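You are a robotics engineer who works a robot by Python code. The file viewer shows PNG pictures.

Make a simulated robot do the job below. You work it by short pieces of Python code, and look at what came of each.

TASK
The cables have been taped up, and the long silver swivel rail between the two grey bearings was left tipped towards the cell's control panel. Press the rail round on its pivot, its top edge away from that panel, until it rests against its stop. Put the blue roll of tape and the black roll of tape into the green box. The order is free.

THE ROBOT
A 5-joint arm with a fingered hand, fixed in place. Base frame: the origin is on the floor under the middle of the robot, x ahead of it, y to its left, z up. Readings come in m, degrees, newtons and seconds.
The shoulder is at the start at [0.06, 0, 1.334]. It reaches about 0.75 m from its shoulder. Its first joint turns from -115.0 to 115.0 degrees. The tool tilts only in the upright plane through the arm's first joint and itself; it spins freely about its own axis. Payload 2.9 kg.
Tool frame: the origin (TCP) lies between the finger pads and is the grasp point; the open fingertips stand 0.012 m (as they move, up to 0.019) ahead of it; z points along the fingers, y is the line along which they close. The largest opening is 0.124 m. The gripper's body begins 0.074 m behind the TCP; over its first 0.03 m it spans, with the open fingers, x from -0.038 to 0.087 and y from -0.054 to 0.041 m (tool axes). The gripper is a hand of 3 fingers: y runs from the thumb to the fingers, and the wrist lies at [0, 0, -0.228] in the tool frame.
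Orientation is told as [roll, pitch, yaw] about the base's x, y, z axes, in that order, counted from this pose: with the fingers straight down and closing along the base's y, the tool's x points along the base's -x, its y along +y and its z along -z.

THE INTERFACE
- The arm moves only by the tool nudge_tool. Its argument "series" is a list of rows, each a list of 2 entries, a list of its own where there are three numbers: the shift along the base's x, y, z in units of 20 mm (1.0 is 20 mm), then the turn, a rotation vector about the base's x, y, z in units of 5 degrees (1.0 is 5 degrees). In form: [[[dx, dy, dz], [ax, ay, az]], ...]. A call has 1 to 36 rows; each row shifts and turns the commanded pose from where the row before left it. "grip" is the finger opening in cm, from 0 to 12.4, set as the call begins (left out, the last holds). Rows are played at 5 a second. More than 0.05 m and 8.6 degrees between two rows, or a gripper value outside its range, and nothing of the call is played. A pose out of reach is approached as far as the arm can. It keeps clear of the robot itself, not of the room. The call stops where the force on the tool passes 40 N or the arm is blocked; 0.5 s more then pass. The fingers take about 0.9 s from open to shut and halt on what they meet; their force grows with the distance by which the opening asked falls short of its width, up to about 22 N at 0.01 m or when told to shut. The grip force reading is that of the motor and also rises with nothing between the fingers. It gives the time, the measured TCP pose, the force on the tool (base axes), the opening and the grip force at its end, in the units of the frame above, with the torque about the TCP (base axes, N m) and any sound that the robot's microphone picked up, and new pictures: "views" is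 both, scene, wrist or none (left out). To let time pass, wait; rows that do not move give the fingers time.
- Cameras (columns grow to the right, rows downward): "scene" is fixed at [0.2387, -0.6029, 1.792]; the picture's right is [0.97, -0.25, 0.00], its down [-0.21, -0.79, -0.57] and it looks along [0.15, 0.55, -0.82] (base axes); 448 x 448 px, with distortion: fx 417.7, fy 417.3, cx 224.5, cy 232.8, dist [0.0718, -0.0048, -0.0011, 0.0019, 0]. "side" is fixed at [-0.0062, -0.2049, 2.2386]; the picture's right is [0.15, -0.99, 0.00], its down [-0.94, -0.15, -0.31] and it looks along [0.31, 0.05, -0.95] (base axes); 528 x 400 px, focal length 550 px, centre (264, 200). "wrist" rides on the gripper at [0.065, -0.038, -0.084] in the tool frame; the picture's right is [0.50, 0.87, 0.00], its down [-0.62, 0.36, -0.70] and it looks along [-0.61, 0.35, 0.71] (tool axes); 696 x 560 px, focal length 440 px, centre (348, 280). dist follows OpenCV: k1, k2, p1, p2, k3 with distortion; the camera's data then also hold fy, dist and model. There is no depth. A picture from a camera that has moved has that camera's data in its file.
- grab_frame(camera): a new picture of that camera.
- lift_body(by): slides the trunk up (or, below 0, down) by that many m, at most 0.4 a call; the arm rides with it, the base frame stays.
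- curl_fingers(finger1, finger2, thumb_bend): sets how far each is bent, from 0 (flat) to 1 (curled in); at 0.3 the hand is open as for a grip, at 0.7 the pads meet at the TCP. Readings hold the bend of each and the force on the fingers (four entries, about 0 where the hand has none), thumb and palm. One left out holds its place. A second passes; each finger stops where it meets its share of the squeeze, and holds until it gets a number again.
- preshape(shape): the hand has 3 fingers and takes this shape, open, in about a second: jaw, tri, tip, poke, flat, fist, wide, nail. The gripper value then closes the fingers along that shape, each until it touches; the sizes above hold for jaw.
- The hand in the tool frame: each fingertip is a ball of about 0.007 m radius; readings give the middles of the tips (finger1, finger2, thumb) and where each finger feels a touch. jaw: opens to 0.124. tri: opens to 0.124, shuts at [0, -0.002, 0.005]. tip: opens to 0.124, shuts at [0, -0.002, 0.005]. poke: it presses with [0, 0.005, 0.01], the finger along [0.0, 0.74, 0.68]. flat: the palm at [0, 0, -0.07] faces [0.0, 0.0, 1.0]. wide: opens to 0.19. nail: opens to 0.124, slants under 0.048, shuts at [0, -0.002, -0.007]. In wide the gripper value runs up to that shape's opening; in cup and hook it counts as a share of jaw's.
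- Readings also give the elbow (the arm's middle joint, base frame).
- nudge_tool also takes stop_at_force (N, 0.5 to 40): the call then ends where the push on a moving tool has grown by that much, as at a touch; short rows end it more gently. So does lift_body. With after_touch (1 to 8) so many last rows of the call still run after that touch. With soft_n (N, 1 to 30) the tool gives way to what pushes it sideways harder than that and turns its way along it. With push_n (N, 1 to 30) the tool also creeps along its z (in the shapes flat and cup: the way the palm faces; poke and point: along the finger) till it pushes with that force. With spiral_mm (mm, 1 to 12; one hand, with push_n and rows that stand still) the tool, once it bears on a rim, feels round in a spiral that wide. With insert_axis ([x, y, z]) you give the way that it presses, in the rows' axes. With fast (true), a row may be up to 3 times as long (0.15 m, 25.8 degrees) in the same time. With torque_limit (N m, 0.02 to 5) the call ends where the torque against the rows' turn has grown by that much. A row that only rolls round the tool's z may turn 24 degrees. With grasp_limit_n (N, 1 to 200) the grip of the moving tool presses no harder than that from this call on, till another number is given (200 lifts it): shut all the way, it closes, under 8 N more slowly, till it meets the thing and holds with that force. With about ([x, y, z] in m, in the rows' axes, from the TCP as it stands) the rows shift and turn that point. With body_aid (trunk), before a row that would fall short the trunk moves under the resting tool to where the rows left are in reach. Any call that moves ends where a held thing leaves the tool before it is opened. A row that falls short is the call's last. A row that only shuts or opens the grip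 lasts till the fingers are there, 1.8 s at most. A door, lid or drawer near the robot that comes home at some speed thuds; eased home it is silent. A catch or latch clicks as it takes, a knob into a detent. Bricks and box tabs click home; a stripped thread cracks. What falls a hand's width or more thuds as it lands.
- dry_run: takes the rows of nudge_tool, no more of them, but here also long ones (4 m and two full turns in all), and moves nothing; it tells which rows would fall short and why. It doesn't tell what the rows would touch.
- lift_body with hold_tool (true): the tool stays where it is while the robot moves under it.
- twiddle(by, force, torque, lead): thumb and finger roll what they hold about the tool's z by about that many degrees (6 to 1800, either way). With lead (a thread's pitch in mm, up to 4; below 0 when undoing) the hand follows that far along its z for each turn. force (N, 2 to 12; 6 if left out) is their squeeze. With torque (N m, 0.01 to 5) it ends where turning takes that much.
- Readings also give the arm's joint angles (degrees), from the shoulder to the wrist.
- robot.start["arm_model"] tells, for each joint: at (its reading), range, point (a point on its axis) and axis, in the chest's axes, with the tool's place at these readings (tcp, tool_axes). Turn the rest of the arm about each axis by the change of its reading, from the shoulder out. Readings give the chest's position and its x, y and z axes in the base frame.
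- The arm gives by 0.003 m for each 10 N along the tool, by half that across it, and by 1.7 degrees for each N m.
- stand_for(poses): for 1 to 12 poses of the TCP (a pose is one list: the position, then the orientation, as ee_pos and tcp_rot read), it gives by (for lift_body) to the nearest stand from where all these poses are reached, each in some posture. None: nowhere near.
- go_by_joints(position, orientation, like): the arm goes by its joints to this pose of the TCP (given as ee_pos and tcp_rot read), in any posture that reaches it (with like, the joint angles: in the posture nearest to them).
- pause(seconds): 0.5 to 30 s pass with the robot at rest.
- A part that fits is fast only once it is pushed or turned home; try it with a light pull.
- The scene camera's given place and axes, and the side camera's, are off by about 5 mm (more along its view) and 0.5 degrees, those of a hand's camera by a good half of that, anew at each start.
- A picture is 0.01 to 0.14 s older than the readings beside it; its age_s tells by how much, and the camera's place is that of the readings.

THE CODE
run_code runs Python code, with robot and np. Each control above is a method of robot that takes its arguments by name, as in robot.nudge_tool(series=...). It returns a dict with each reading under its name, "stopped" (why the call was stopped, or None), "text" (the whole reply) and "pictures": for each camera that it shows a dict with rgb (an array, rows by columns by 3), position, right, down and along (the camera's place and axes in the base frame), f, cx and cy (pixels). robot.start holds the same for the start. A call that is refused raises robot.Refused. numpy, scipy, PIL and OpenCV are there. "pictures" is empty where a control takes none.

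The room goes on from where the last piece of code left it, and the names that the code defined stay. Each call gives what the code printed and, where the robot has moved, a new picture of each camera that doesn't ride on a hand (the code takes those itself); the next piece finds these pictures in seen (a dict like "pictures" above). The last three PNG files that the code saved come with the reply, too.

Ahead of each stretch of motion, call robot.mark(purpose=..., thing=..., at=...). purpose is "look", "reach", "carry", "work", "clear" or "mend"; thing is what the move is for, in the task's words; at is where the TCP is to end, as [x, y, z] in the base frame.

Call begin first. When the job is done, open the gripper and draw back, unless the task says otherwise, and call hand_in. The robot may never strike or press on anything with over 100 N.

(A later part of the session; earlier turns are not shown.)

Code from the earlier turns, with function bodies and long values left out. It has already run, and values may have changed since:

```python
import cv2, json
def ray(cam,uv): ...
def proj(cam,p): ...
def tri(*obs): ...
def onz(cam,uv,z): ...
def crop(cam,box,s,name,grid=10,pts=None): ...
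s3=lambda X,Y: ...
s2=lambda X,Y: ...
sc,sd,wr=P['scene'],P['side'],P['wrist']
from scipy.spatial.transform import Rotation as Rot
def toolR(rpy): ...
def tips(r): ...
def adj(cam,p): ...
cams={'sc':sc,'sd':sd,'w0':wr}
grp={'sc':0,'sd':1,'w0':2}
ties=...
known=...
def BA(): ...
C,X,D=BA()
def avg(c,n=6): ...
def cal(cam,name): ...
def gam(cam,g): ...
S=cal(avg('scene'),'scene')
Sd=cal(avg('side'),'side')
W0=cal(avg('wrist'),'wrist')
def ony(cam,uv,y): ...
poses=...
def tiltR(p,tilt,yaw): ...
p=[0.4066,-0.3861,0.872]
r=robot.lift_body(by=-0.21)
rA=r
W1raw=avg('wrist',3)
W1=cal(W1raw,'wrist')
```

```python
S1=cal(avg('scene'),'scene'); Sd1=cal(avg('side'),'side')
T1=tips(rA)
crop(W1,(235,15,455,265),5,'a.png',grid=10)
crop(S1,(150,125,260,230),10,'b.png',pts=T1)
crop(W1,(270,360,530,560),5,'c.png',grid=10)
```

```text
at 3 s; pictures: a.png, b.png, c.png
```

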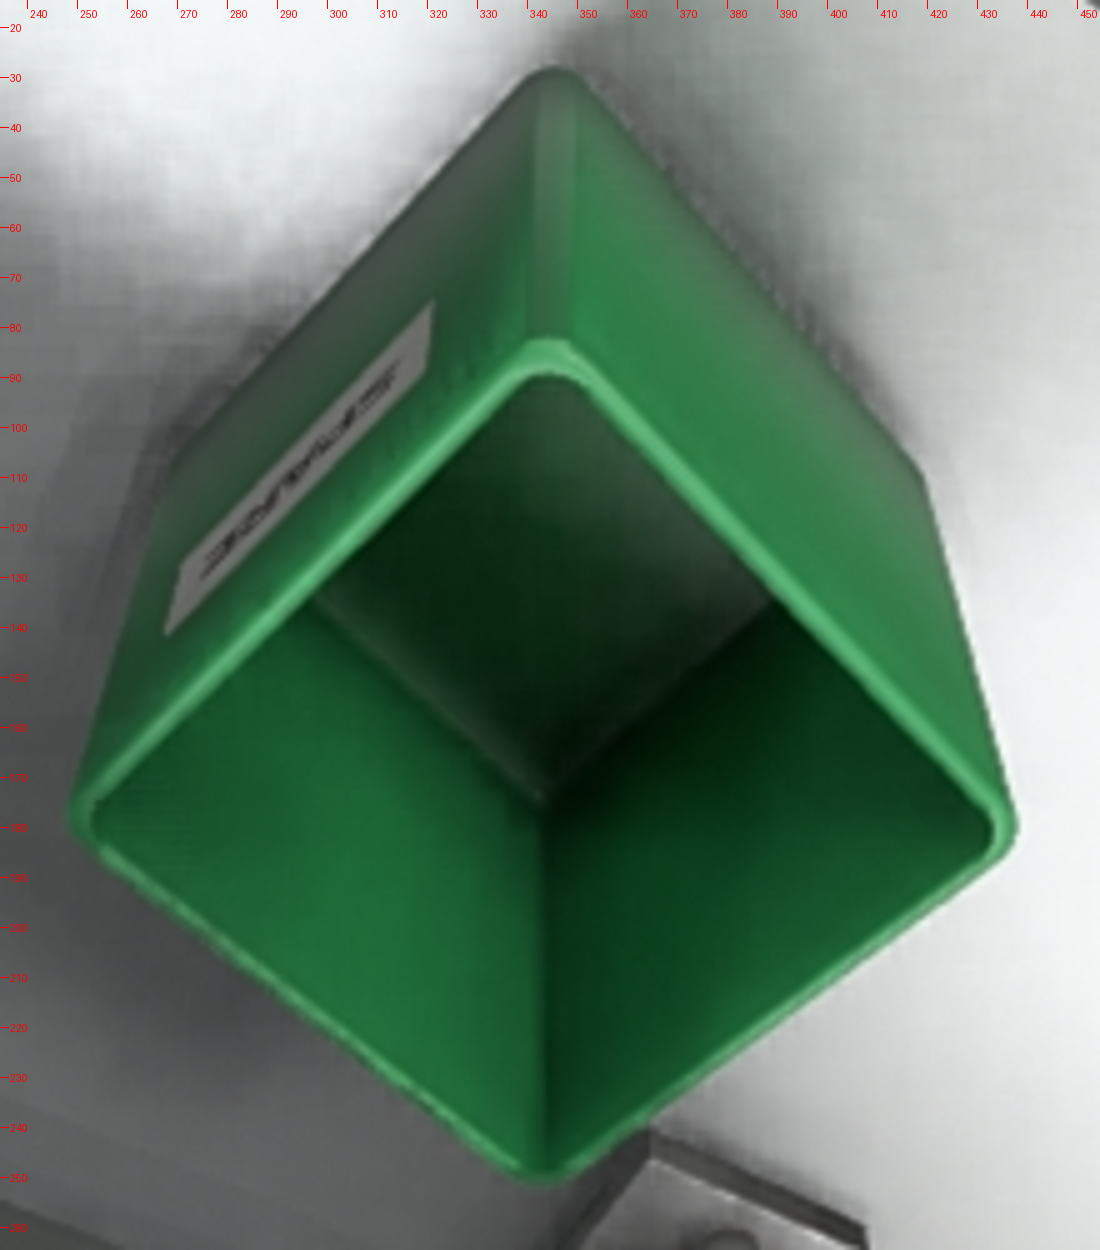

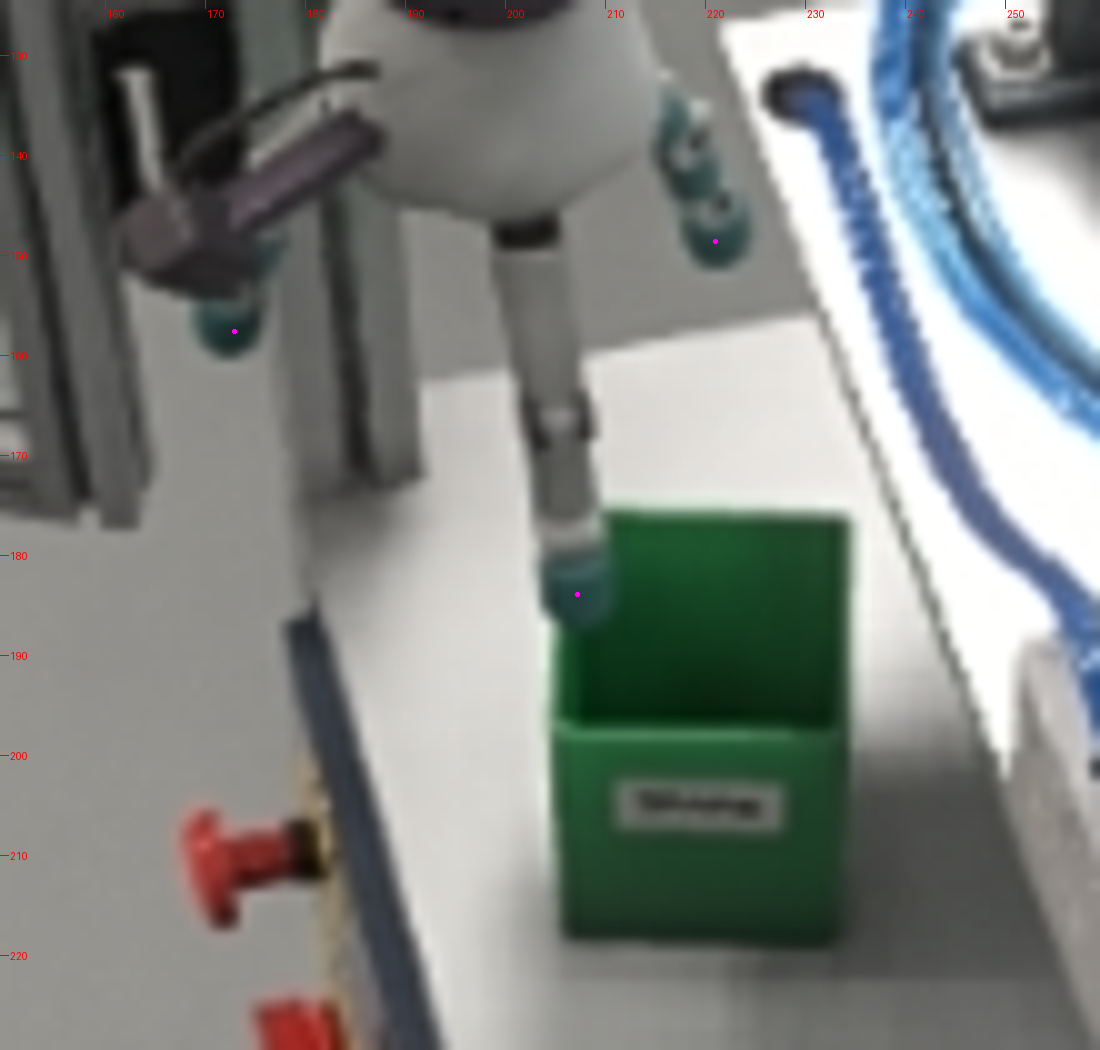

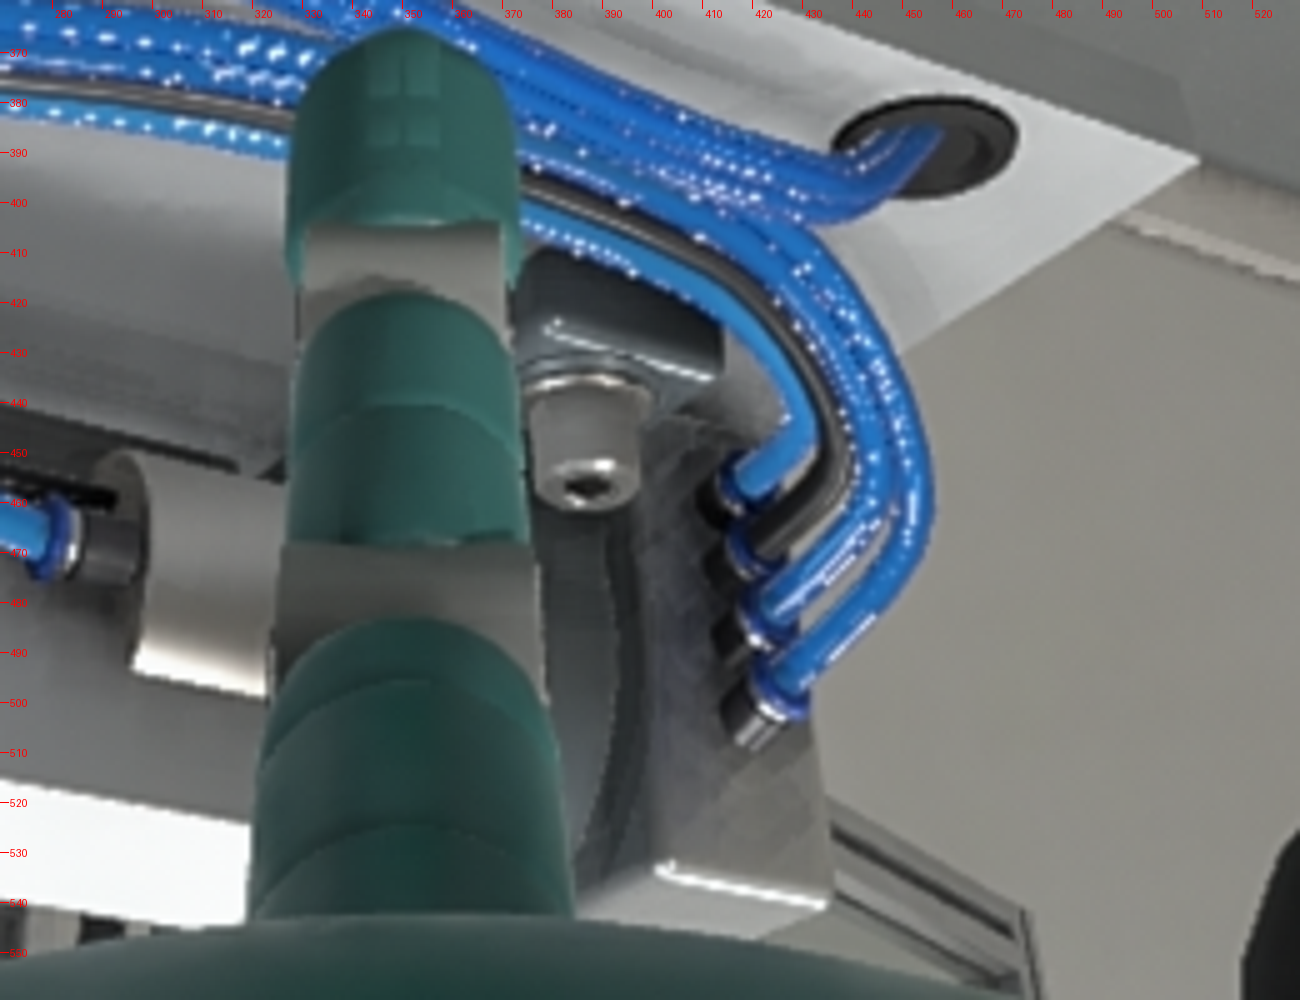

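```python
cams['w1']=W1raw; grp['w1']=2
ties['box_fr']['w1']=(343,250); ties['box_fl']['w1']=(435.5,180.5); ties['box_nr']['w1']=(250.5,178); ties['box_nl']['w1']=(344,85.5)
ties['grom']['w1']=(454.5,388.7); ties['pc']['w1']=(509,391.3); ties['bfl']['w1']=(387,456.7)
ties['k_nl']['w1']=(400.5,533); ties['k_fl']['w1']=(435,541)
known+= [('sc',T1[0],(172.3,156.7),.7),('sc',T1[1],(221,148),.7),('sc',T1[2],(207.2,183.8),.7)]
C,X,D=BA()
W1=cal(W1raw,'wrist'); W0=cal(dict(wr,rgb=W0['rgb']),'wrist'); S=cal(dict(sc,rgb=S['rgb']),'scene'); Sd=cal(dict(sd,rgb=Sd['rgb']),'side')
zr=np.mean([X[k][2] for k in X if k.startswith('box')]); print(zr)
a5=lambda x,y:(235+x/5-.5,15+y/5-.5)
edges={'near(-y)':[a5(510,385),a5(110,790)],'front(-x)':[a5(590,390),a5(980,800)],'far(+y)':[a5(970,868),a5(590,1155)],'back(+x)':[a5(120,850),a5(500,1155)]}
bc=np.mean([X[k] for k in X if k.startswith('box')],0); print(bc)
for k,(u,v) in edges.items():
    a,b=onz(W1,u,zr)[:2],onz(W1,v,zr)[:2]; d=(b-a)/np.linalg.norm(b-a); n=np.array([-d[1],d[0]])
    print(k,np.degrees(np.arctan2(d[1],d[0])).round(1),abs((a-bc[:2])@n).round(4))
print('bottom corner', ony(W1,(345,28),0.1009),onz(W1,(345,28),.846))
print('rail front top', [onz(W1,u,1.086) for u in [(270,515.5),(319,523)]])
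```

```text
[[ 2.000e-04 -8.100e-03 -3.900e-03 -1.584e-01  6.583e-01 -2.259e-01]
 [-4.900e-03 -1.000e-04  5.500e-03 -1.525e-01  5.318e-01 -3.498e-01]
 [-4.000e-04 -4.000e-04 -1.900e-03 -2.589e-01 -1.694e-01 -1.950e-02]] 11.568136915569049
blue [ 0.3901 -0.2733  0.8671] [('sc', [-0.0, 0.0]), ('sd', [-0.0, -0.1])]
black [ 0.4083 -0.3885  0.8685] [('sc', [0.1, -0.1]), ('sd', [0.0, 0.1])]
nip [ 0.5622 -0.1885  1.0805] [('sc', [-0.0, 0.0]), ('sd', [0.0, -0.0])]
ph [ 0.6917 -0.1557  1.019 ] [('sc', [-0.0, 0.0]), ('sd', [0.0, -0.0])]
phf [0.6897 0.2493 1.0208] [('sc', [0.1, 0.0]), ('sd', [0.2, 0.1]), ('w0', [0.4, 0.3])]
grom [0.486  0.2368 1.0171] [('sc', [0.0, 0.4]), ('w0', [-0.3, 0.2]), ('w1', [0.4, 0.1])]
pc [0.4721 0.2697 1.0163] [('sc', [-0.0, 0.2]), ('w0', [-0.1, 0.1]), ('w1', [0.1, 0.1])]
bfl [0.5405 0.2196 1.0437] [('sc', [-0.1, -0.1]), ('w0', [0.2, 0.1]), ('w1', [-0.2, -0.1])]
bnl [ 0.5404 -0.1969  1.0444] [('sc', [-0.1, 0.1]), ('sd', [0.0, -0.1])]
bnr [ 0.6304 -0.1963  1.0452] [('sc', [0.1, -0.1]), ('sd', [-0.0, 0.1])]
ch [0.6554 0.0705 1.0194] [('sc', [-0.1, 0.1]), ('sd', [0.2, 0.1]), ('w0', [0.3, 0.6])]
box_fr [0.4765 0.1498 0.9439] [('sc', [-0.1, 0.3]), ('sd', [-0.0, -0.1]), ('w0', [-0.3, -0.2]), ('w1', [0.2, 0.2])]
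box_fl [0.4043 0.1712 0.9418] [('sc', [0.5, 0.0]), ('sd', [-0.2, 0.2]), ('w0', [-0.2, -0.5]), ('w1', [0.2, 0.2])]
box_nr [0.4557 0.0766 0.9432] [('sc', [-0.3, 0.0]), ('sd', [0.3, 0.3]), ('w0', [-0.3, 0.6]), ('w1', [0.2, 0.1])]
box_nl [0.3828 0.0976 0.943 ] [('sc', [0.3, -0.3]), ('sd', [0.1, -0.4]), ('w1', [0.2, -0.5])]
k_fl [0.5621 0.2688 1.081 ] [('sc', [-0.2, -0.1]), ('w0', [0.1, 0.3]), ('w1', [-0.3, -0.1])]
k_nl [0.5625 0.2421 1.0798] [('sc', [-0.1, -0.1]), ('w0', [-0.8, 0.2]), ('w1', [0.3, -0.1])]
k_nr [0.6118 0.2446 1.078 ] [('sc', [0.1, -0.2]), ('w0', [-0.1, -0.4])]
k_fr [0.6121 0.2716 1.078 ] [('sc', [-0.0, 0.1]), ('w0', [0.0, 0.2])]
scr [0.6078 0.1281 1.2195] [('sc', [0.0, -0.2]), ('w0', [-0.1, -0.3])]
jb1 [ 0.5186 -0.0117  1.0692] [('sc', [0.5, -0.2]), ('w0', [-0.1, -0.6]), ('sd', [-0.3, -0.0])]
g1 [ 0.619  -0.2301  0.8523] [('sc', [-0.0, 0.0]), ('sd', [0.0, -0.0])]
g2 [ 0.7019 -0.2846  0.8508] [('sc', [0.0, -0.0]), ('sd', [-0.0, 0.1])]
g3 [ 0.6264 -0.3999  0.8523] [('sc', [0.0, -0.0]), ('sd', [-0.0, 0.0])]
g4 [ 0.5778 -0.4145  0.8485] [('sc', [-0.2, 0.1]), ('sd', [-0.0, -0.3])]
[array([ 0.4, -0.1]), array([-0.3,  0. ]), array([-0.2, -0.6]), array([-0.8, -0. ]), array([-1.1, -0. ]), array([0.4, 0.4]), array([-0.2,  0.3]), array([-0.4, -0.2])]
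0.9429631554500808
[0.42982306 0.12378503 0.94296316]
near(-y) -15.6 0.0384
front(-x) 73.9 0.0384
far(+y) -15.2 0.0393
back(+x) 72.9 0.0389
bottom corner [0.3898 0.1009 0.8195] [0.3835 0.0976 0.846 ]
rail front top [array([0.5547, 0.1498, 1.086 ]), array([0.5526, 0.1787, 1.086 ])]
at 3 s; pictures: none, as the robot has not moved
```

```python
from scipy.spatial.transform import Slerp
from scipy.special import comb
cmd={'p':np.array(rA['ee_pos'],float),'tilt':0.,'yaw':0.}
def bez(pts,n=200):
    pts=np.array(pts,float);k=len(pts)-1;t=np.linspace(0,1,n)[:,None]
    return sum(comb(k,i)*t**i*(1-t)**(k-i)*pts[i] for i in range(k+1))
def plan(path,tilt=None,yaw=None,vmax=.036,acc=.012,rot_span=(0,1),nmin=1):
    path=np.array(path); s=np.r_[0,np.cumsum(np.linalg.norm(np.diff(path,axis=0),axis=1))];L=s[-1]
    tilt=cmd['tilt'] if tilt is None else tilt; yaw=cmd['yaw'] if yaw is None else yaw
    n=nmin
    while True:
        v=np.array([min(vmax,acc*(i+.7),acc*(n-i-.3)) for i in range(n)])
        if v.sum()>=L: break
        n+=1
    u=np.cumsum(v)/v.sum()
    rows=[];p0=cmd['p'].copy();Ra=tiltR(p0,cmd['tilt'],cmd['yaw']);out=[]
    for ui in u:
        p=np.array([np.interp(ui*L,s,path[:,j]) for j in range(3)])
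        w=np.clip((ui-rot_span[0])/(rot_span[1]-rot_span[0]),0,1)
        t=cmd['tilt']+(tilt-cmd['tilt'])*w;y=cmd['yaw']+(yaw-cmd['yaw'])*w
        Rb=tiltR(p,t,y)
        rows.append([((p-p0)/.02).tolist(),(np.degrees((Rb*Ra.inv()).as_rotvec())/5).tolist()])
        p0,Ra=p,Rb; out.append(p)
    return rows,{'p':p0,'tilt':tilt,'yaw':yaw}
def brief(r):
    print({k:r.get(k) for k in ['stopped','t','ee_pos','tcp_rot','ft_force','ft_torque','gripper_width','finger_force','bend','finger forces','fingertips','joint angles']})
    print([l for l in r['text'].split('\n') if not any(l.startswith(k) for k in ['t:','ee_pos','tcp_rot','ft_','gripper_w','finger','bend','joint a','elbow','trunk t','chest a','shape'])])
def go(rows,end,**kw):
    r=robot.nudge_tool(series=rows,**kw); cmd.update(end); brief(r); return r
rows,end=plan(bez([cmd['p'],[.385,-.10,1.05],[.390,-.273,1.02],[.390,-.273,.925]]))
d=robot.dry_run(series=rows); print(len(rows),d['text'])
if 'would fall short' not in d['text']:
    rB=go(rows,end,grip=9.0)
    W2raw=avg('wrist',3); W2=cal(W2raw,'wrist')
    ring=lambda c,rad,n=24:[np.array(c)+[rad*np.cos(a),rad*np.sin(a),0] for a in np.linspace(0,2*np.pi,n,endpoint=False)]
    crop(W2,(0,0,696,560),2,'a.png',grid=50,pts=ring(X['blue'],.031)+ring(X['blue'],.019))
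```

```text
15 every row is in reach
fingertips at the last pose, as now bent (base frame): [[0.329, -0.24, 0.919], [0.447, -0.24, 0.919], [0.388, -0.343, 0.919]]
{'stopped': None, 't': 6.5, 'ee_pos': [0.3882, -0.2751, 0.9243], 'tcp_rot': [0.0, 0.1, 0.0], 'ft_force': [0.0, -1.1, 0.1], 'ft_torque': [0.01, -0.01, 0.01], 'gripper_width': 0.0881, 'finger_force': 0.1, 'bend': [0.41, 0.41, 0.42], 'finger forces': [0.0, 0.0, 0.1, 0.0, 0.0, 0.0], 'fingertips': [[0.0439, 0.0256, 0.0048], [-0.0436, 0.0265, 0.0053], [0.0001, -0.0517, 0.0048]], 'joint angles': [40.1, 49.4, 0.0, 85.9, 0.0, 44.7, -130.1]}
["joints allow a turn about the tool's z of: [300.0, -40.0]", 'chest position: [0.0011, 0.0012, 1.1262]']
at 6 s; pictures: scene, side, a.png
```

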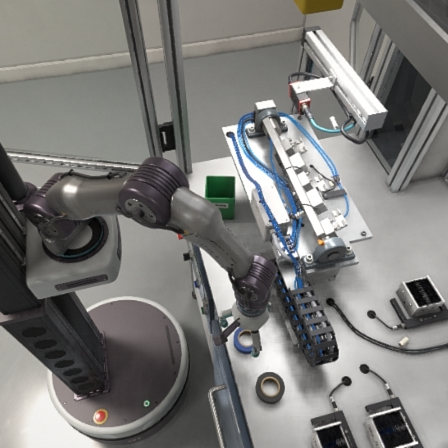

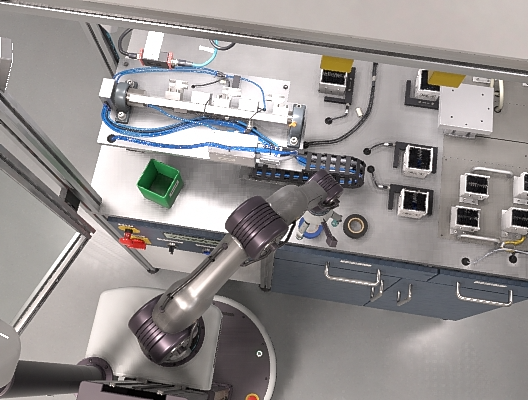

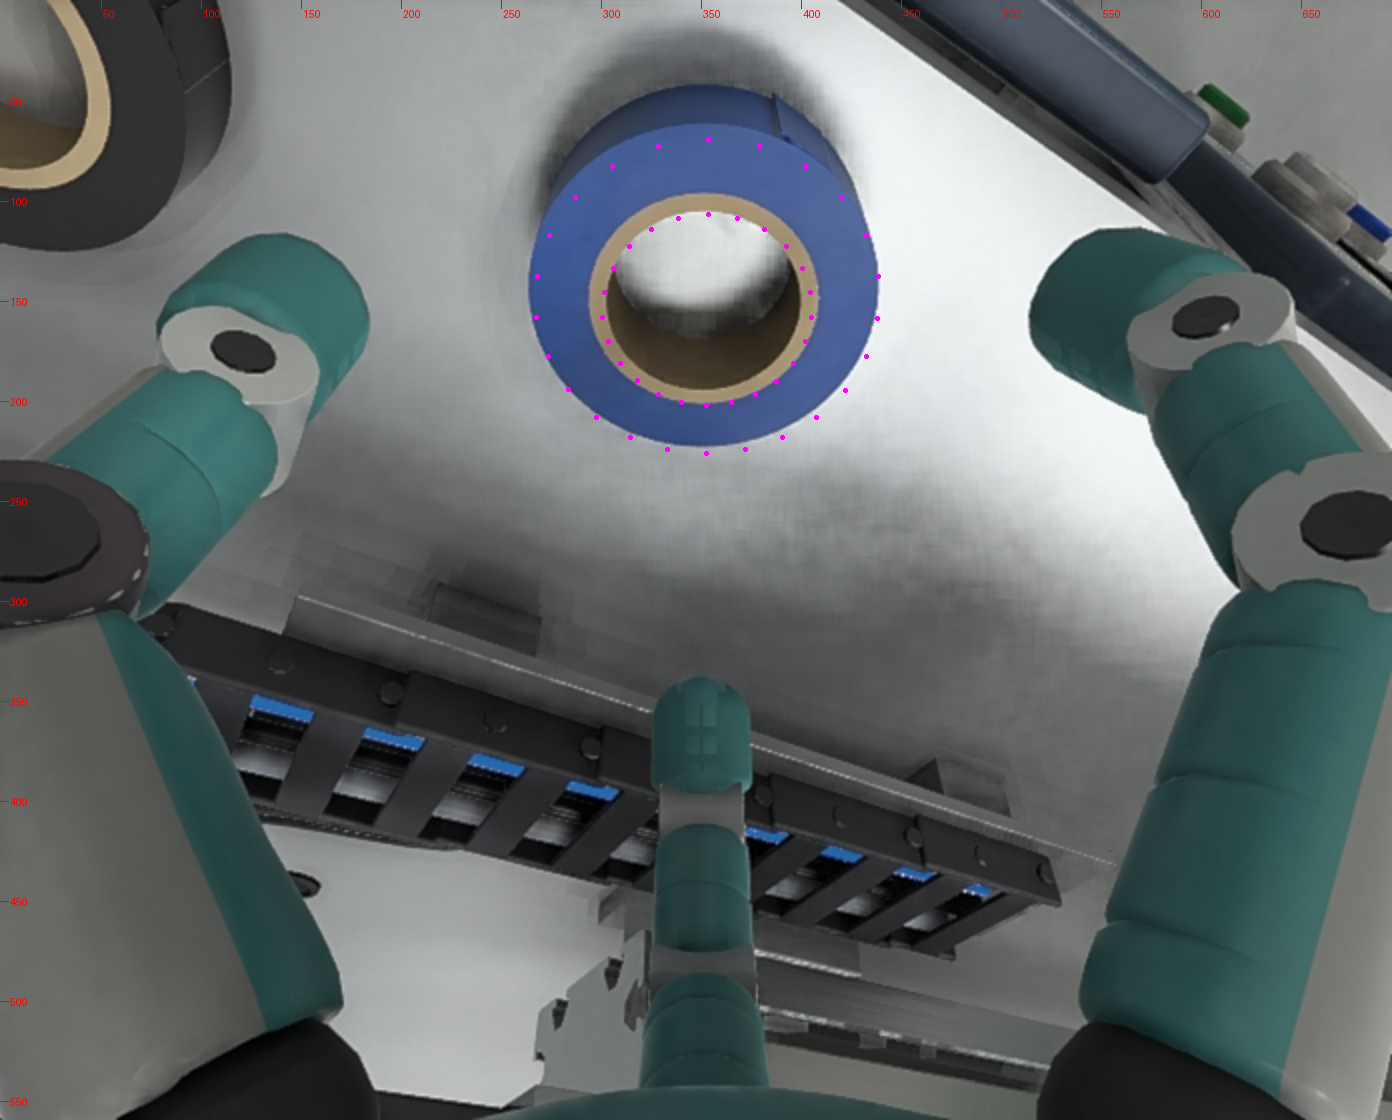

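```python
def core_pts(cam,box):
    im=cam['rgb'].astype(float); r,g,b=im[...,0],im[...,1],im[...,2]
    m=((r-b>25)&(r>120)).astype(np.uint8); mm=np.zeros_like(m); mm[box[1]:box[3],box[0]:box[2]]=m[box[1]:box[3],box[0]:box[2]]
    cs,_=cv2.findContours(mm,cv2.RETR_EXTERNAL,cv2.CHAIN_APPROX_NONE); c=max(cs,key=len)[:,0].astype(float); return c
def fitc(cam,uv,z):
    p=np.array([ (lambda o,d:o+d*(z-o[2])/d[2])(*ray(cam,u)) for u in uv])[:,:2]
    A=np.c_[2*p,np.ones(len(p))]; s=np.linalg.lstsq(A,(p**2).sum(1),rcond=None)[0]
    R=np.sqrt(s[2]+s[:2]@s[:2]); return s[:2],R,np.std(np.linalg.norm(p-s[:2],axis=1))
cp=core_pts(W2,(280,85,420,210))
c,R,e=fitc(W2,cp,.867); print(c,R,e)
uvb=proj(W2,[*c,.867]); print(uvb)
cams['w2']=W2raw; grp['w2']=2; ties['blue']['w2']=tuple(uvb)
T2=tips(rB)
S2=cal(avg('scene'),'scene'); Sd2=cal(avg('side'),'side')
crop(S2,(205,290,305,410),9,'b.png',pts=T2)
crop(W2,(250,30,450,235),6,'a.png')
crop(W2,(0,0,130,135),6,'c.png')
C,X,D=BA()
```

```text
[ 0.38863992 -0.27489608] 0.020060530303875293 0.00011093427179867634
[351.33792816 153.16823272]
[[ 1.000e-04 -6.500e-03 -6.000e-03 -1.081e-01  6.692e-01 -1.874e-01]
 [-4.800e-03  2.000e-04  3.600e-03 -1.505e-01  5.348e-01 -2.748e-01]
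 [-1.000e-04 -4.000e-04 -1.700e-03 -2.842e-01 -2.104e-01  2.630e-02]] 11.926664890195527
blue [ 0.3902 -0.2738  0.8638] [('sc', [0.0, 0.2]), ('sd', [-0.0, 0.0]), ('w2', [0.1, 0.1])]
black [ 0.4082 -0.3893  0.8662] [('sc', [0.1, -0.1]), ('sd', [0.0, 0.1])]
nip [ 0.5628 -0.189   1.0793] [('sc', [-0.0, 0.0]), ('sd', [0.0, -0.0])]
ph [ 0.6925 -0.1563  1.0179] [('sc', [-0.0, 0.0]), ('sd', [0.0, -0.0])]
phf [0.6906 0.2495 1.0204] [('sc', [0.1, 0.1]), ('sd', [0.1, 0.1]), ('w0', [0.4, 0.3])]
grom [0.4864 0.237  1.017 ] [('sc', [0.0, 0.4]), ('w0', [-0.3, 0.2]), ('w1', [0.4, 0.1])]
pc [0.4725 0.2699 1.0162] [('sc', [0.0, 0.2]), ('w0', [-0.1, 0.1]), ('w1', [0.1, 0.1])]
bfl [0.5409 0.2197 1.0435] [('sc', [-0.1, -0.1]), ('w0', [0.2, 0.1]), ('w1', [-0.2, -0.1])]
bnl [ 0.5408 -0.1973  1.0431] [('sc', [-0.1, 0.1]), ('sd', [0.0, -0.1])]
bnr [ 0.6311 -0.1969  1.044 ] [('sc', [0.1, -0.0]), ('sd', [-0.0, 0.1])]
ch [0.6563 0.0705 1.0187] [('sc', [-0.1, 0.1]), ('sd', [0.2, 0.1]), ('w0', [0.2, 0.6])]
box_fr [0.4769 0.1501 0.9435] [('sc', [-0.1, 0.2]), ('sd', [-0.0, -0.1]), ('w0', [-0.3, -0.2]), ('w1', [0.2, 0.2])]
box_fl [0.4046 0.1716 0.9412] [('sc', [0.6, -0.1]), ('sd', [-0.1, 0.2]), ('w0', [-0.2, -0.5]), ('w1', [0.1, 0.2])]
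box_nr [0.4561 0.0768 0.9426] [('sc', [-0.2, -0.0]), ('sd', [0.3, 0.3]), ('w0', [-0.4, 0.6]), ('w1', [0.3, 0.0])]
box_nl [0.3831 0.0979 0.9422] [('sc', [0.4, -0.3]), ('sd', [0.2, -0.5]), ('w1', [0.3, -0.5])]
k_fl [0.5625 0.269  1.0809] [('sc', [-0.3, -0.1]), ('w0', [0.1, 0.3]), ('w1', [-0.3, -0.2])]
k_nl [0.5629 0.2423 1.0797] [('sc', [-0.2, -0.1]), ('w0', [-0.8, 0.2]), ('w1', [0.2, -0.2])]
k_nr [0.6125 0.2448 1.0777] [('sc', [0.1, -0.2]), ('w0', [-0.1, -0.4])]
k_fr [0.6128 0.2719 1.0777] [('sc', [-0.0, 0.1]), ('w0', [0.0, 0.2])]
scr [0.6086 0.1283 1.2191] [('sc', [0.0, -0.2]), ('w0', [-0.1, -0.3])]
jb1 [ 0.5191 -0.0117  1.0683] [('sc', [0.5, -0.2]), ('w0', [-0.1, -0.6]), ('sd', [-0.3, -0.0])]
g1 [ 0.6196 -0.2306  0.8506] [('sc', [-0.0, 0.0]), ('sd', [0.0, -0.0])]
g2 [ 0.7026 -0.2854  0.8491] [('sc', [0.0, -0.0]), ('sd', [-0.0, 0.0])]
g3 [ 0.627  -0.4009  0.8502] [('sc', [-0.0, 0.0]), ('sd', [0.0, -0.0])]
g4 [ 0.5783 -0.4155  0.8463] [('sc', [-0.2, 0.1]), ('sd', [-0.0, -0.3])]
[array([ 0.5, -0. ]), array([-0.4,  0.1]), array([-0.3, -0.7]), array([-0.7,  0. ]), array([-1.3, -0.1]), array([0.5, 0.4]), array([-0.2,  0.3]), array([-0.4, -0.3])]
at 6 s; pictures: b.png, a.png, c.png
```

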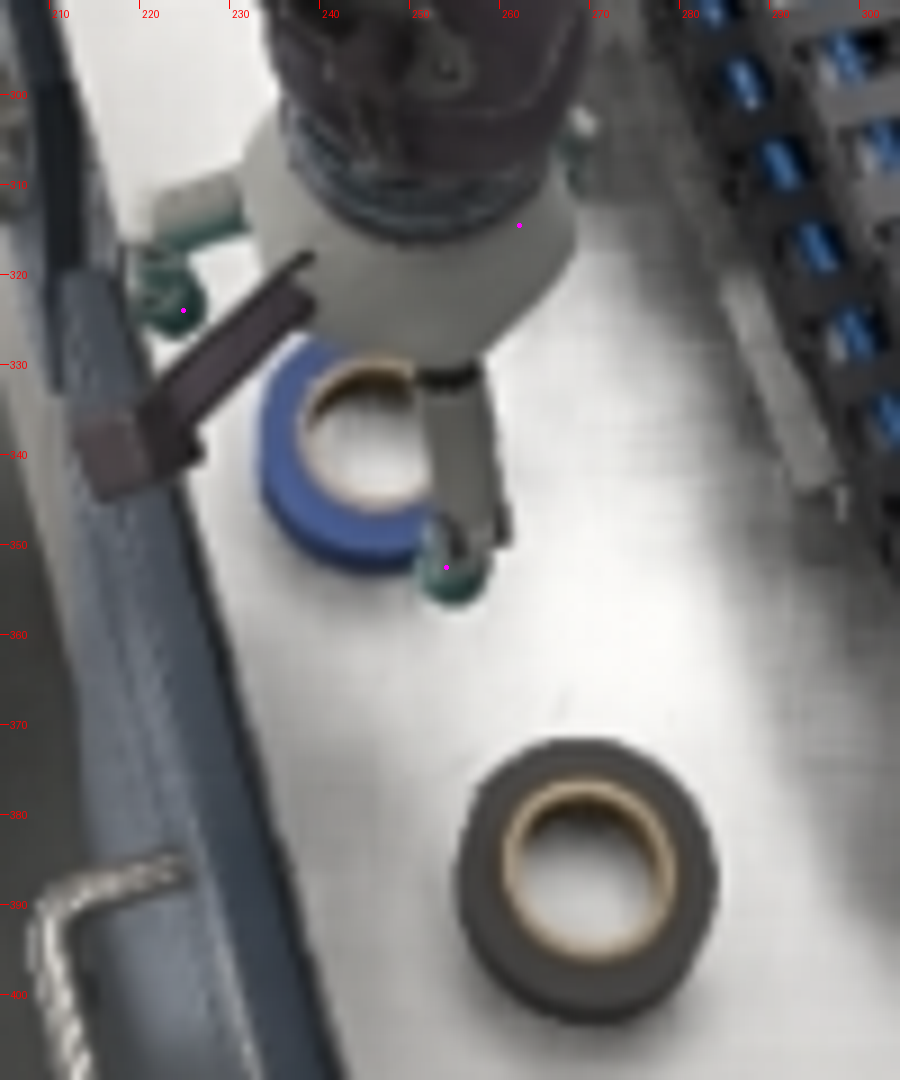

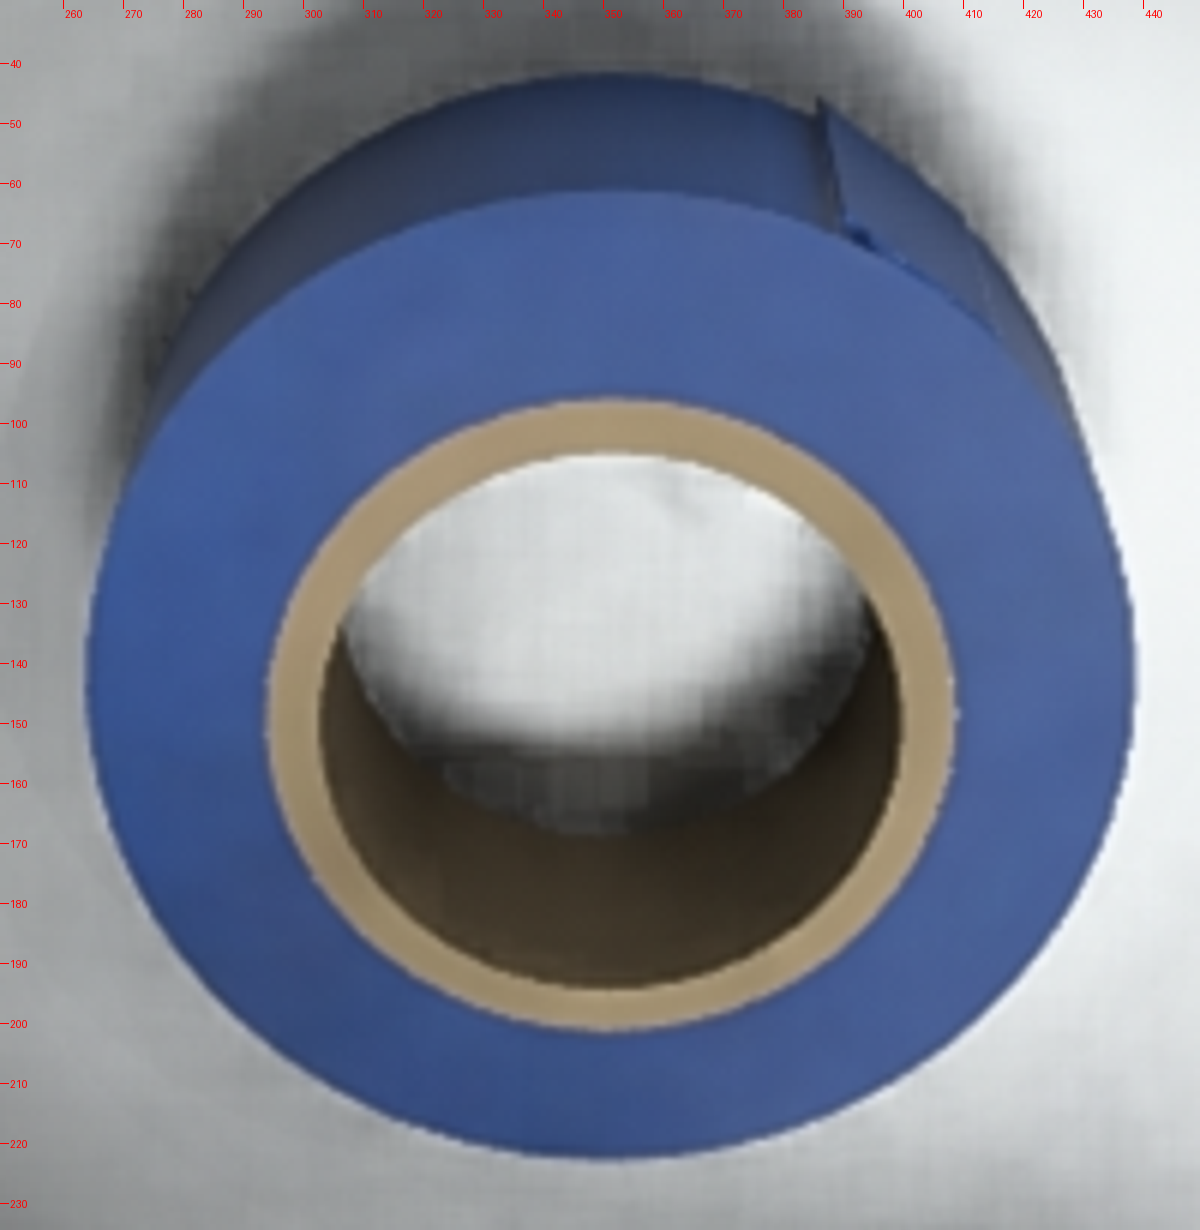

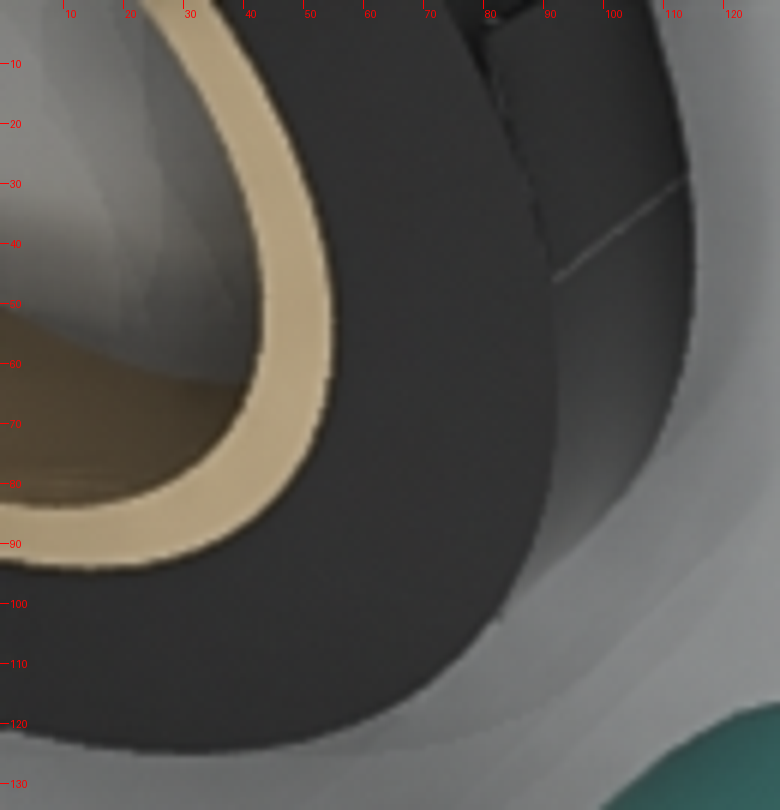

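```python
W2=cal(W2raw,'wrist')
for z in (.862,.865,.868):
    c,R,e=fitc(W2,cp,z); o=[np.linalg.norm(onz(W2,u,z)[:2]-c) for u in [(351,61),(351,222.7),(263.5,142),(438.7,142)]]
    th=[t for t in np.arange(.01,.03,.0002) if np.linalg.norm(onz(W2,(351,41.5),z-t)[:2]-c)<np.mean(o)][0]
    print(z,c.round(4),round(R,4),np.round(o,4),round(th,4))
cmd['p']=np.array([0.3882,-0.2750,0.9243])
rows,end=plan([cmd['p'],[.3895,-.2743,.864]],vmax=.02,acc=.008)
rC=go(rows,end)
W3raw=avg('wrist',3); W3=cal(W3raw,'wrist')
cp3=core_pts(W3,(230,150,480,380))
for z in (.862,.864,.866,.868): print(z,fitc(W2,cp,z),fitc(W3,cp3,z))
crop(W3,(0,0,696,560),2,'a.png',grid=50)
```

```text
0.862 [ 0.391  -0.2733] 0.0207 [0.0324 0.0323 0.0325 0.0322] 0.0198
0.865 [ 0.3896 -0.2741] 0.0203 [0.0318 0.0317 0.0318 0.0315] 0.0194
0.868 [ 0.3882 -0.275 ] 0.0199 [0.0311 0.031  0.0311 0.0309] 0.019
{'stopped': None, 't': 8.1, 'ee_pos': [0.391, -0.2729, 0.8633], 'tcp_rot': [0.0, 0.1, 0.0], 'ft_force': [0.3, 0.1, -0.3], 'ft_torque': [0.0, 0.02, 0.0], 'gripper_width': 0.0881, 'finger_force': 0.1, 'bend': [0.41, 0.41, 0.42], 'finger forces': [0.0, 0.0, 0.0, 0.0, 0.0, 0.1], 'fingertips': [[0.0439, 0.0256, 0.0048], [-0.0436, 0.0265, 0.0053], [0.0001, -0.0517, 0.0048]], 'joint angles': [39.7, 58.0, 0.0, 85.5, 0.0, 36.5, -129.6]}
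["joints allow a turn about the tool's z of: [300.0, -40.0]", 'chest position: [0.0011, 0.0011, 1.1262]']
0.862 (array([ 0.39102871, -0.27330747]), np.float64(0.02073857846006865), np.float64(0.0001145649221982396)) (array([ 0.39363925, -0.27127774]), np.float64(0.021356268001750906), np.float64(0.00010106934970290039))
0.864 (array([ 0.390084  , -0.27386341]), np.float64(0.020461590181899632), np.float64(0.00011303477197125072)) (array([ 0.3920241 , -0.27221899]), np.float64(0.020858119273219747), np.float64(9.871184191905204e-05))
0.866 (array([ 0.3891393 , -0.27441935]), np.float64(0.020184601903734445), np.float64(0.00011150462174426632)) (array([ 0.39040896, -0.27316024]), np.float64(0.02035997054468535), np.float64(9.63543341352035e-05))
0.868 (array([ 0.3881946 , -0.27497529]), np.float64(0.01990761362556906), np.float64(0.00010997447151727827)) (array([ 0.38879381, -0.27410149]), np.float64(0.01986182181615516), np.float64(9.399682635135593e-05))
at 8 s; pictures: scene, side, a.png
```

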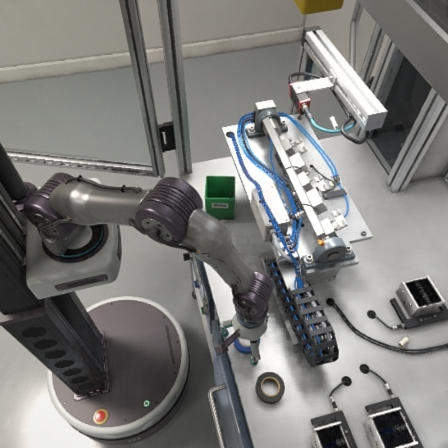

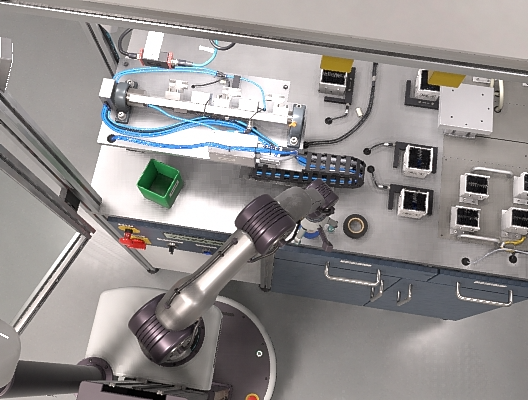

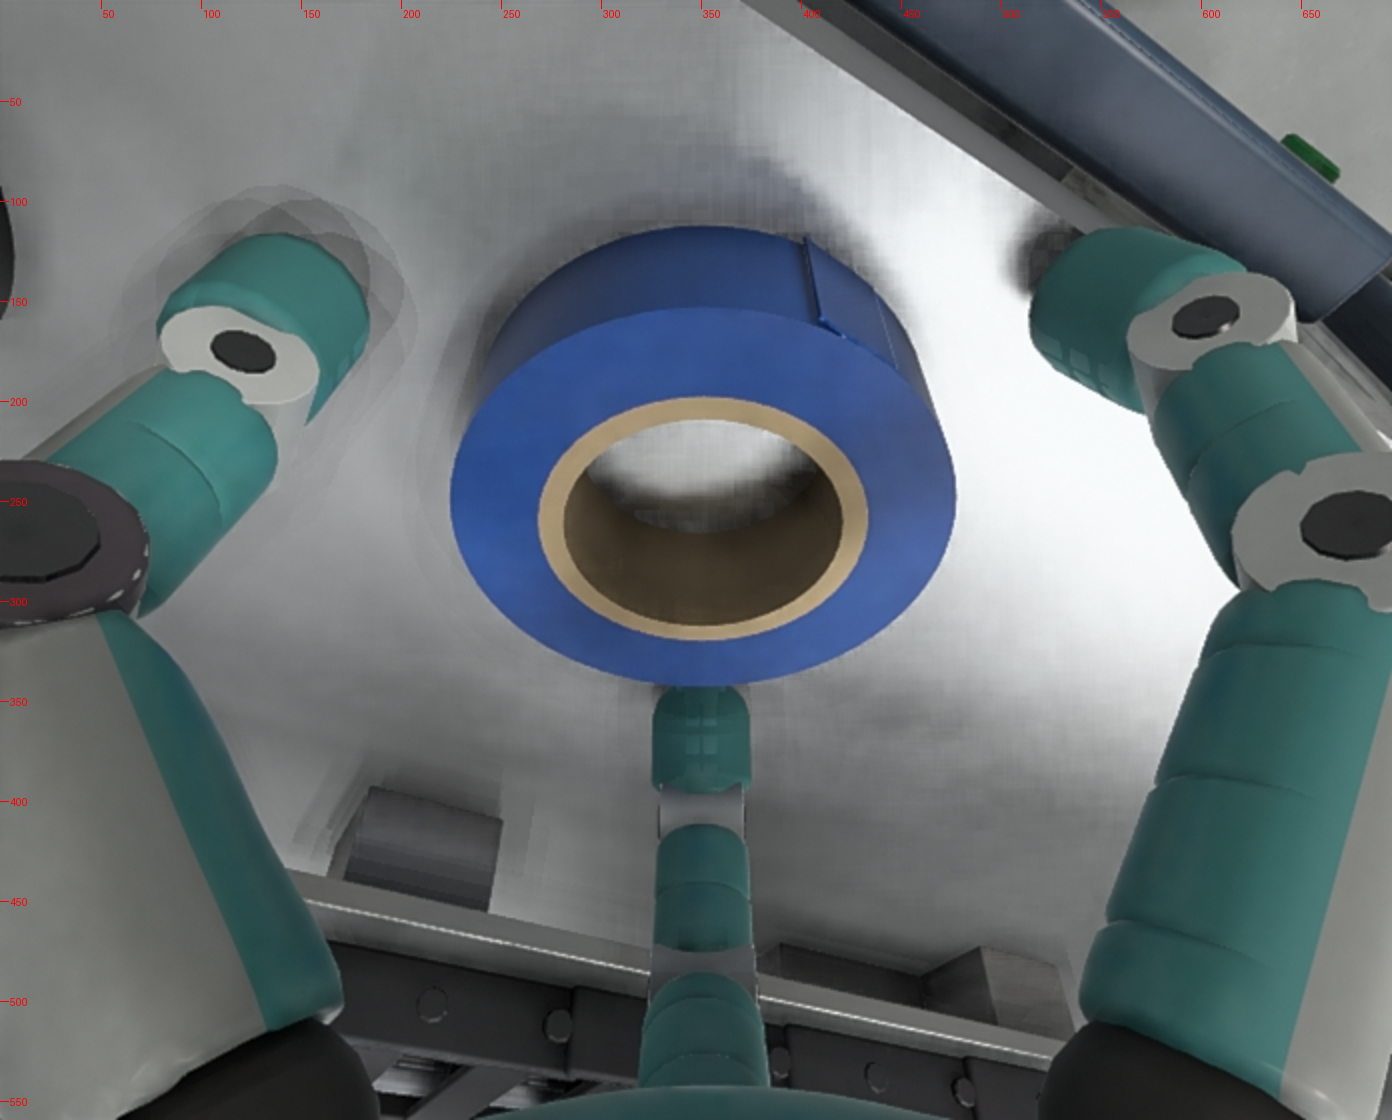

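```python
cmd['p']=np.array(rC['ee_pos'])
dlt=np.array([-.002,-.0012,.003])
rows=[[(dlt/.02).tolist(),[0,0,0]]]+[[[0,0,0],[0,0,0]]]*3
rD=go(rows,{'p':cmd['p']+dlt},grip=0,grasp_limit_n=12)
W4=cal(avg('wrist',2),'wrist')
cp4=core_pts(W4,(230,150,480,380))
for z in (.866,.868,.870): print(z,fitc(W4,cp4,z))
crop(W4,(0,0,696,560),2,'a.png',grid=50)
```

```text
{'stopped': None, 't': 9.4, 'ee_pos': [0.3888, -0.2755, 0.8666], 'tcp_rot': [0.0, 0.1, 0.0], 'ft_force': [0.3, 0.4, -0.3], 'ft_torque': [0.01, -0.01, 0.0], 'gripper_width': 0.0723, 'finger_force': 0.1, 'bend': [0.49, 0.49, 0.45], 'finger forces': [0.0, 0.0, 0.0, 0.0, 0.1, 0.1], 'fingertips': [[0.0342, 0.0192, 0.0049], [-0.0342, 0.0195, 0.0056], [0.0006, -0.0491, 0.0057]], 'joint angles': [39.9, 57.3, 0.0, 85.9, 0.0, 36.7, -129.9]}
['mean force: [-0.25, -0.04, 0.01]', "joints allow a turn about the tool's z of: [300.0, -40.0]", 'chest position: [0.0011, 0.0011, 1.1262]']
0.866 (array([ 0.37482781, -0.27938144]), np.float64(0.0040781150128712095), np.float64(0.0014216598159411062))
0.868 (array([ 0.37363049, -0.28013561]), np.float64(0.003982435137755135), np.float64(0.001388305132914786))
0.87 (array([ 0.37243316, -0.28088978]), np.float64(0.0038867552626756304), np.float64(0.0013549504498873493))
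at 10 s; pictures: scene, side, a.png
```

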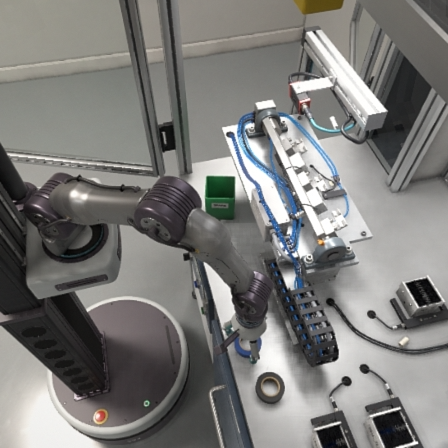

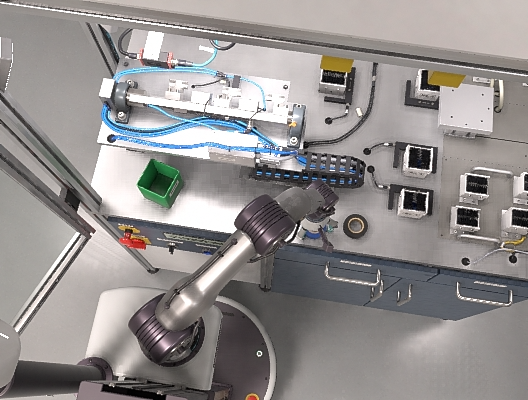

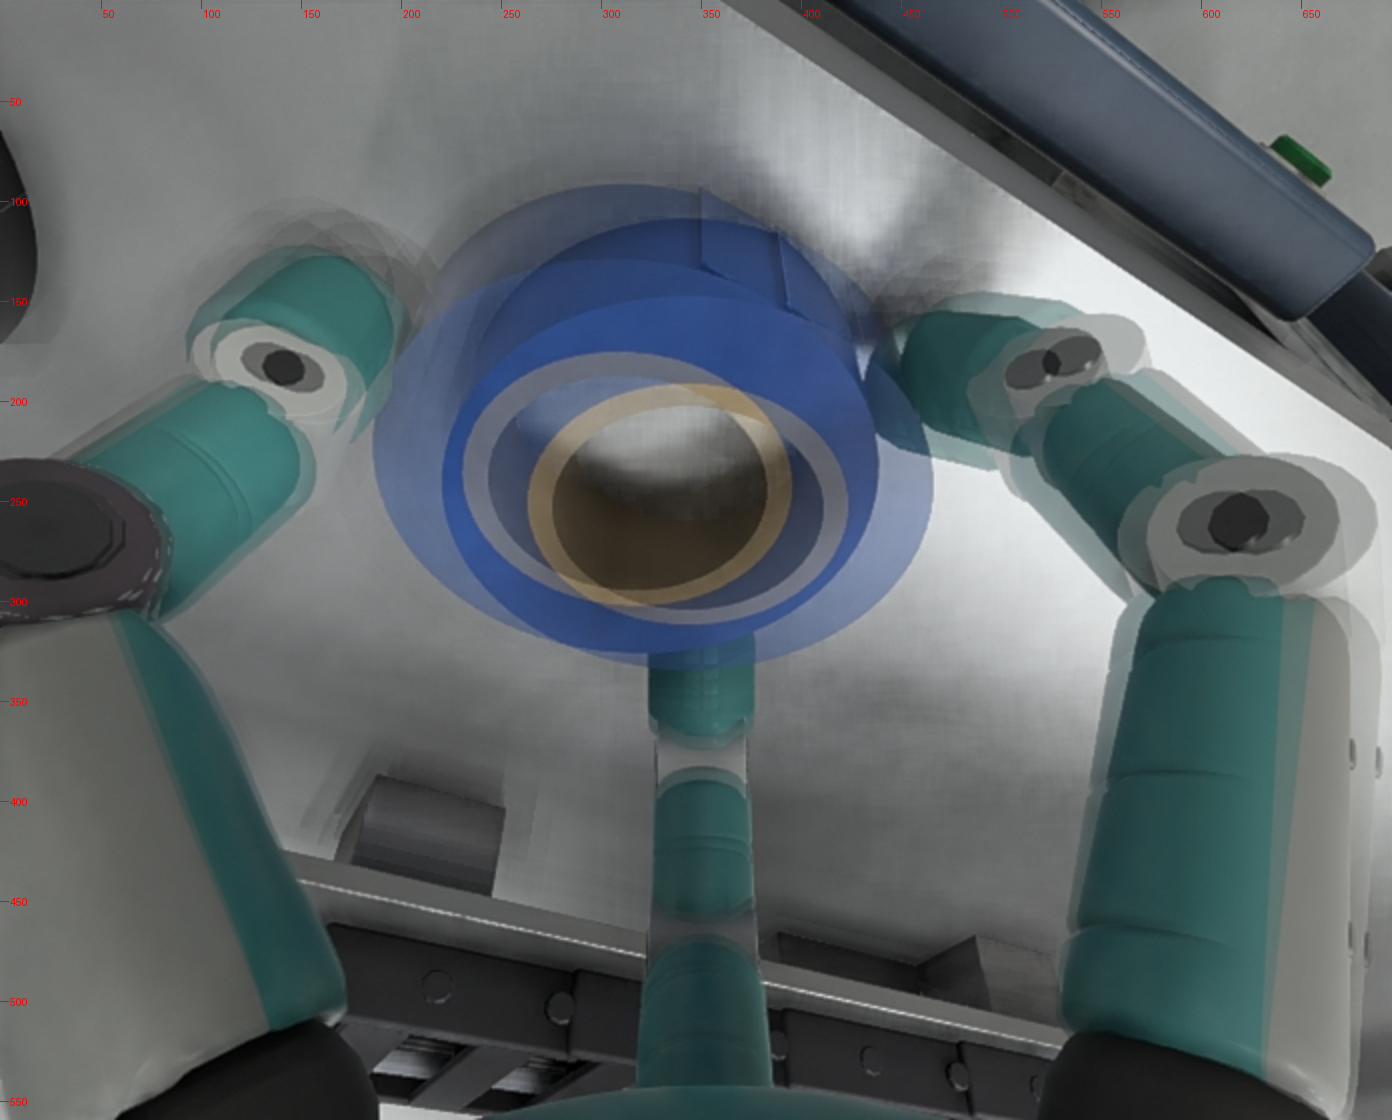

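```python
rD=robot.pause(seconds=.5); brief(rD)
W4=cal(avg('wrist',1),'wrist')
cp4=core_pts(W4,(200,120,480,380))
for z in (.866,.868,.870): print(z,fitc(W4,cp4,z))
crop(W4,(0,0,696,560),2,'a.png',grid=50)
```

```text
{'stopped': None, 't': 10.6, 'ee_pos': [0.3888, -0.2755, 0.8666], 'tcp_rot': [0.0, 0.1, 0.0], 'ft_force': [0.1, 0.2, 0.9], 'ft_torque': [0.02, -0.02, -0.01], 'gripper_width': 0.0608, 'finger_force': 12.2, 'bend': [0.57, 0.56, 0.46], 'finger forces': [9.3, 8.9, 0.1, 0.0, 11.5, 0.0], 'fingertips': [[0.0239, 0.0139, 0.004], [-0.0251, 0.0142, 0.0041], [-0.0003, -0.0442, 0.0044]], 'joint angles': [39.9, 57.3, 0.0, 86.0, 0.0, 36.7, -129.8]}
['mean force: [-0.31, 0.01, -0.11]', 'touch: [[0.0208, 0.0127, 0.0038], [-0.0237, 0.0107, 0.0045], [0.0, -0.0398, 0.0045]]', 'chest position: [0.0011, 0.0011, 1.1262]']
0.866 (array([ 0.39248913, -0.28298681]), np.float64(0.02054129729380883), np.float64(0.00012851330907953851))
0.868 (array([ 0.39087978, -0.28365639]), np.float64(0.020059361444466066), np.float64(0.0001254981552712077))
0.87 (array([ 0.38927043, -0.28432598]), np.float64(0.019577425595123793), np.float64(0.00012248300146287694))
at 11 s; pictures: scene, side, a.png
```

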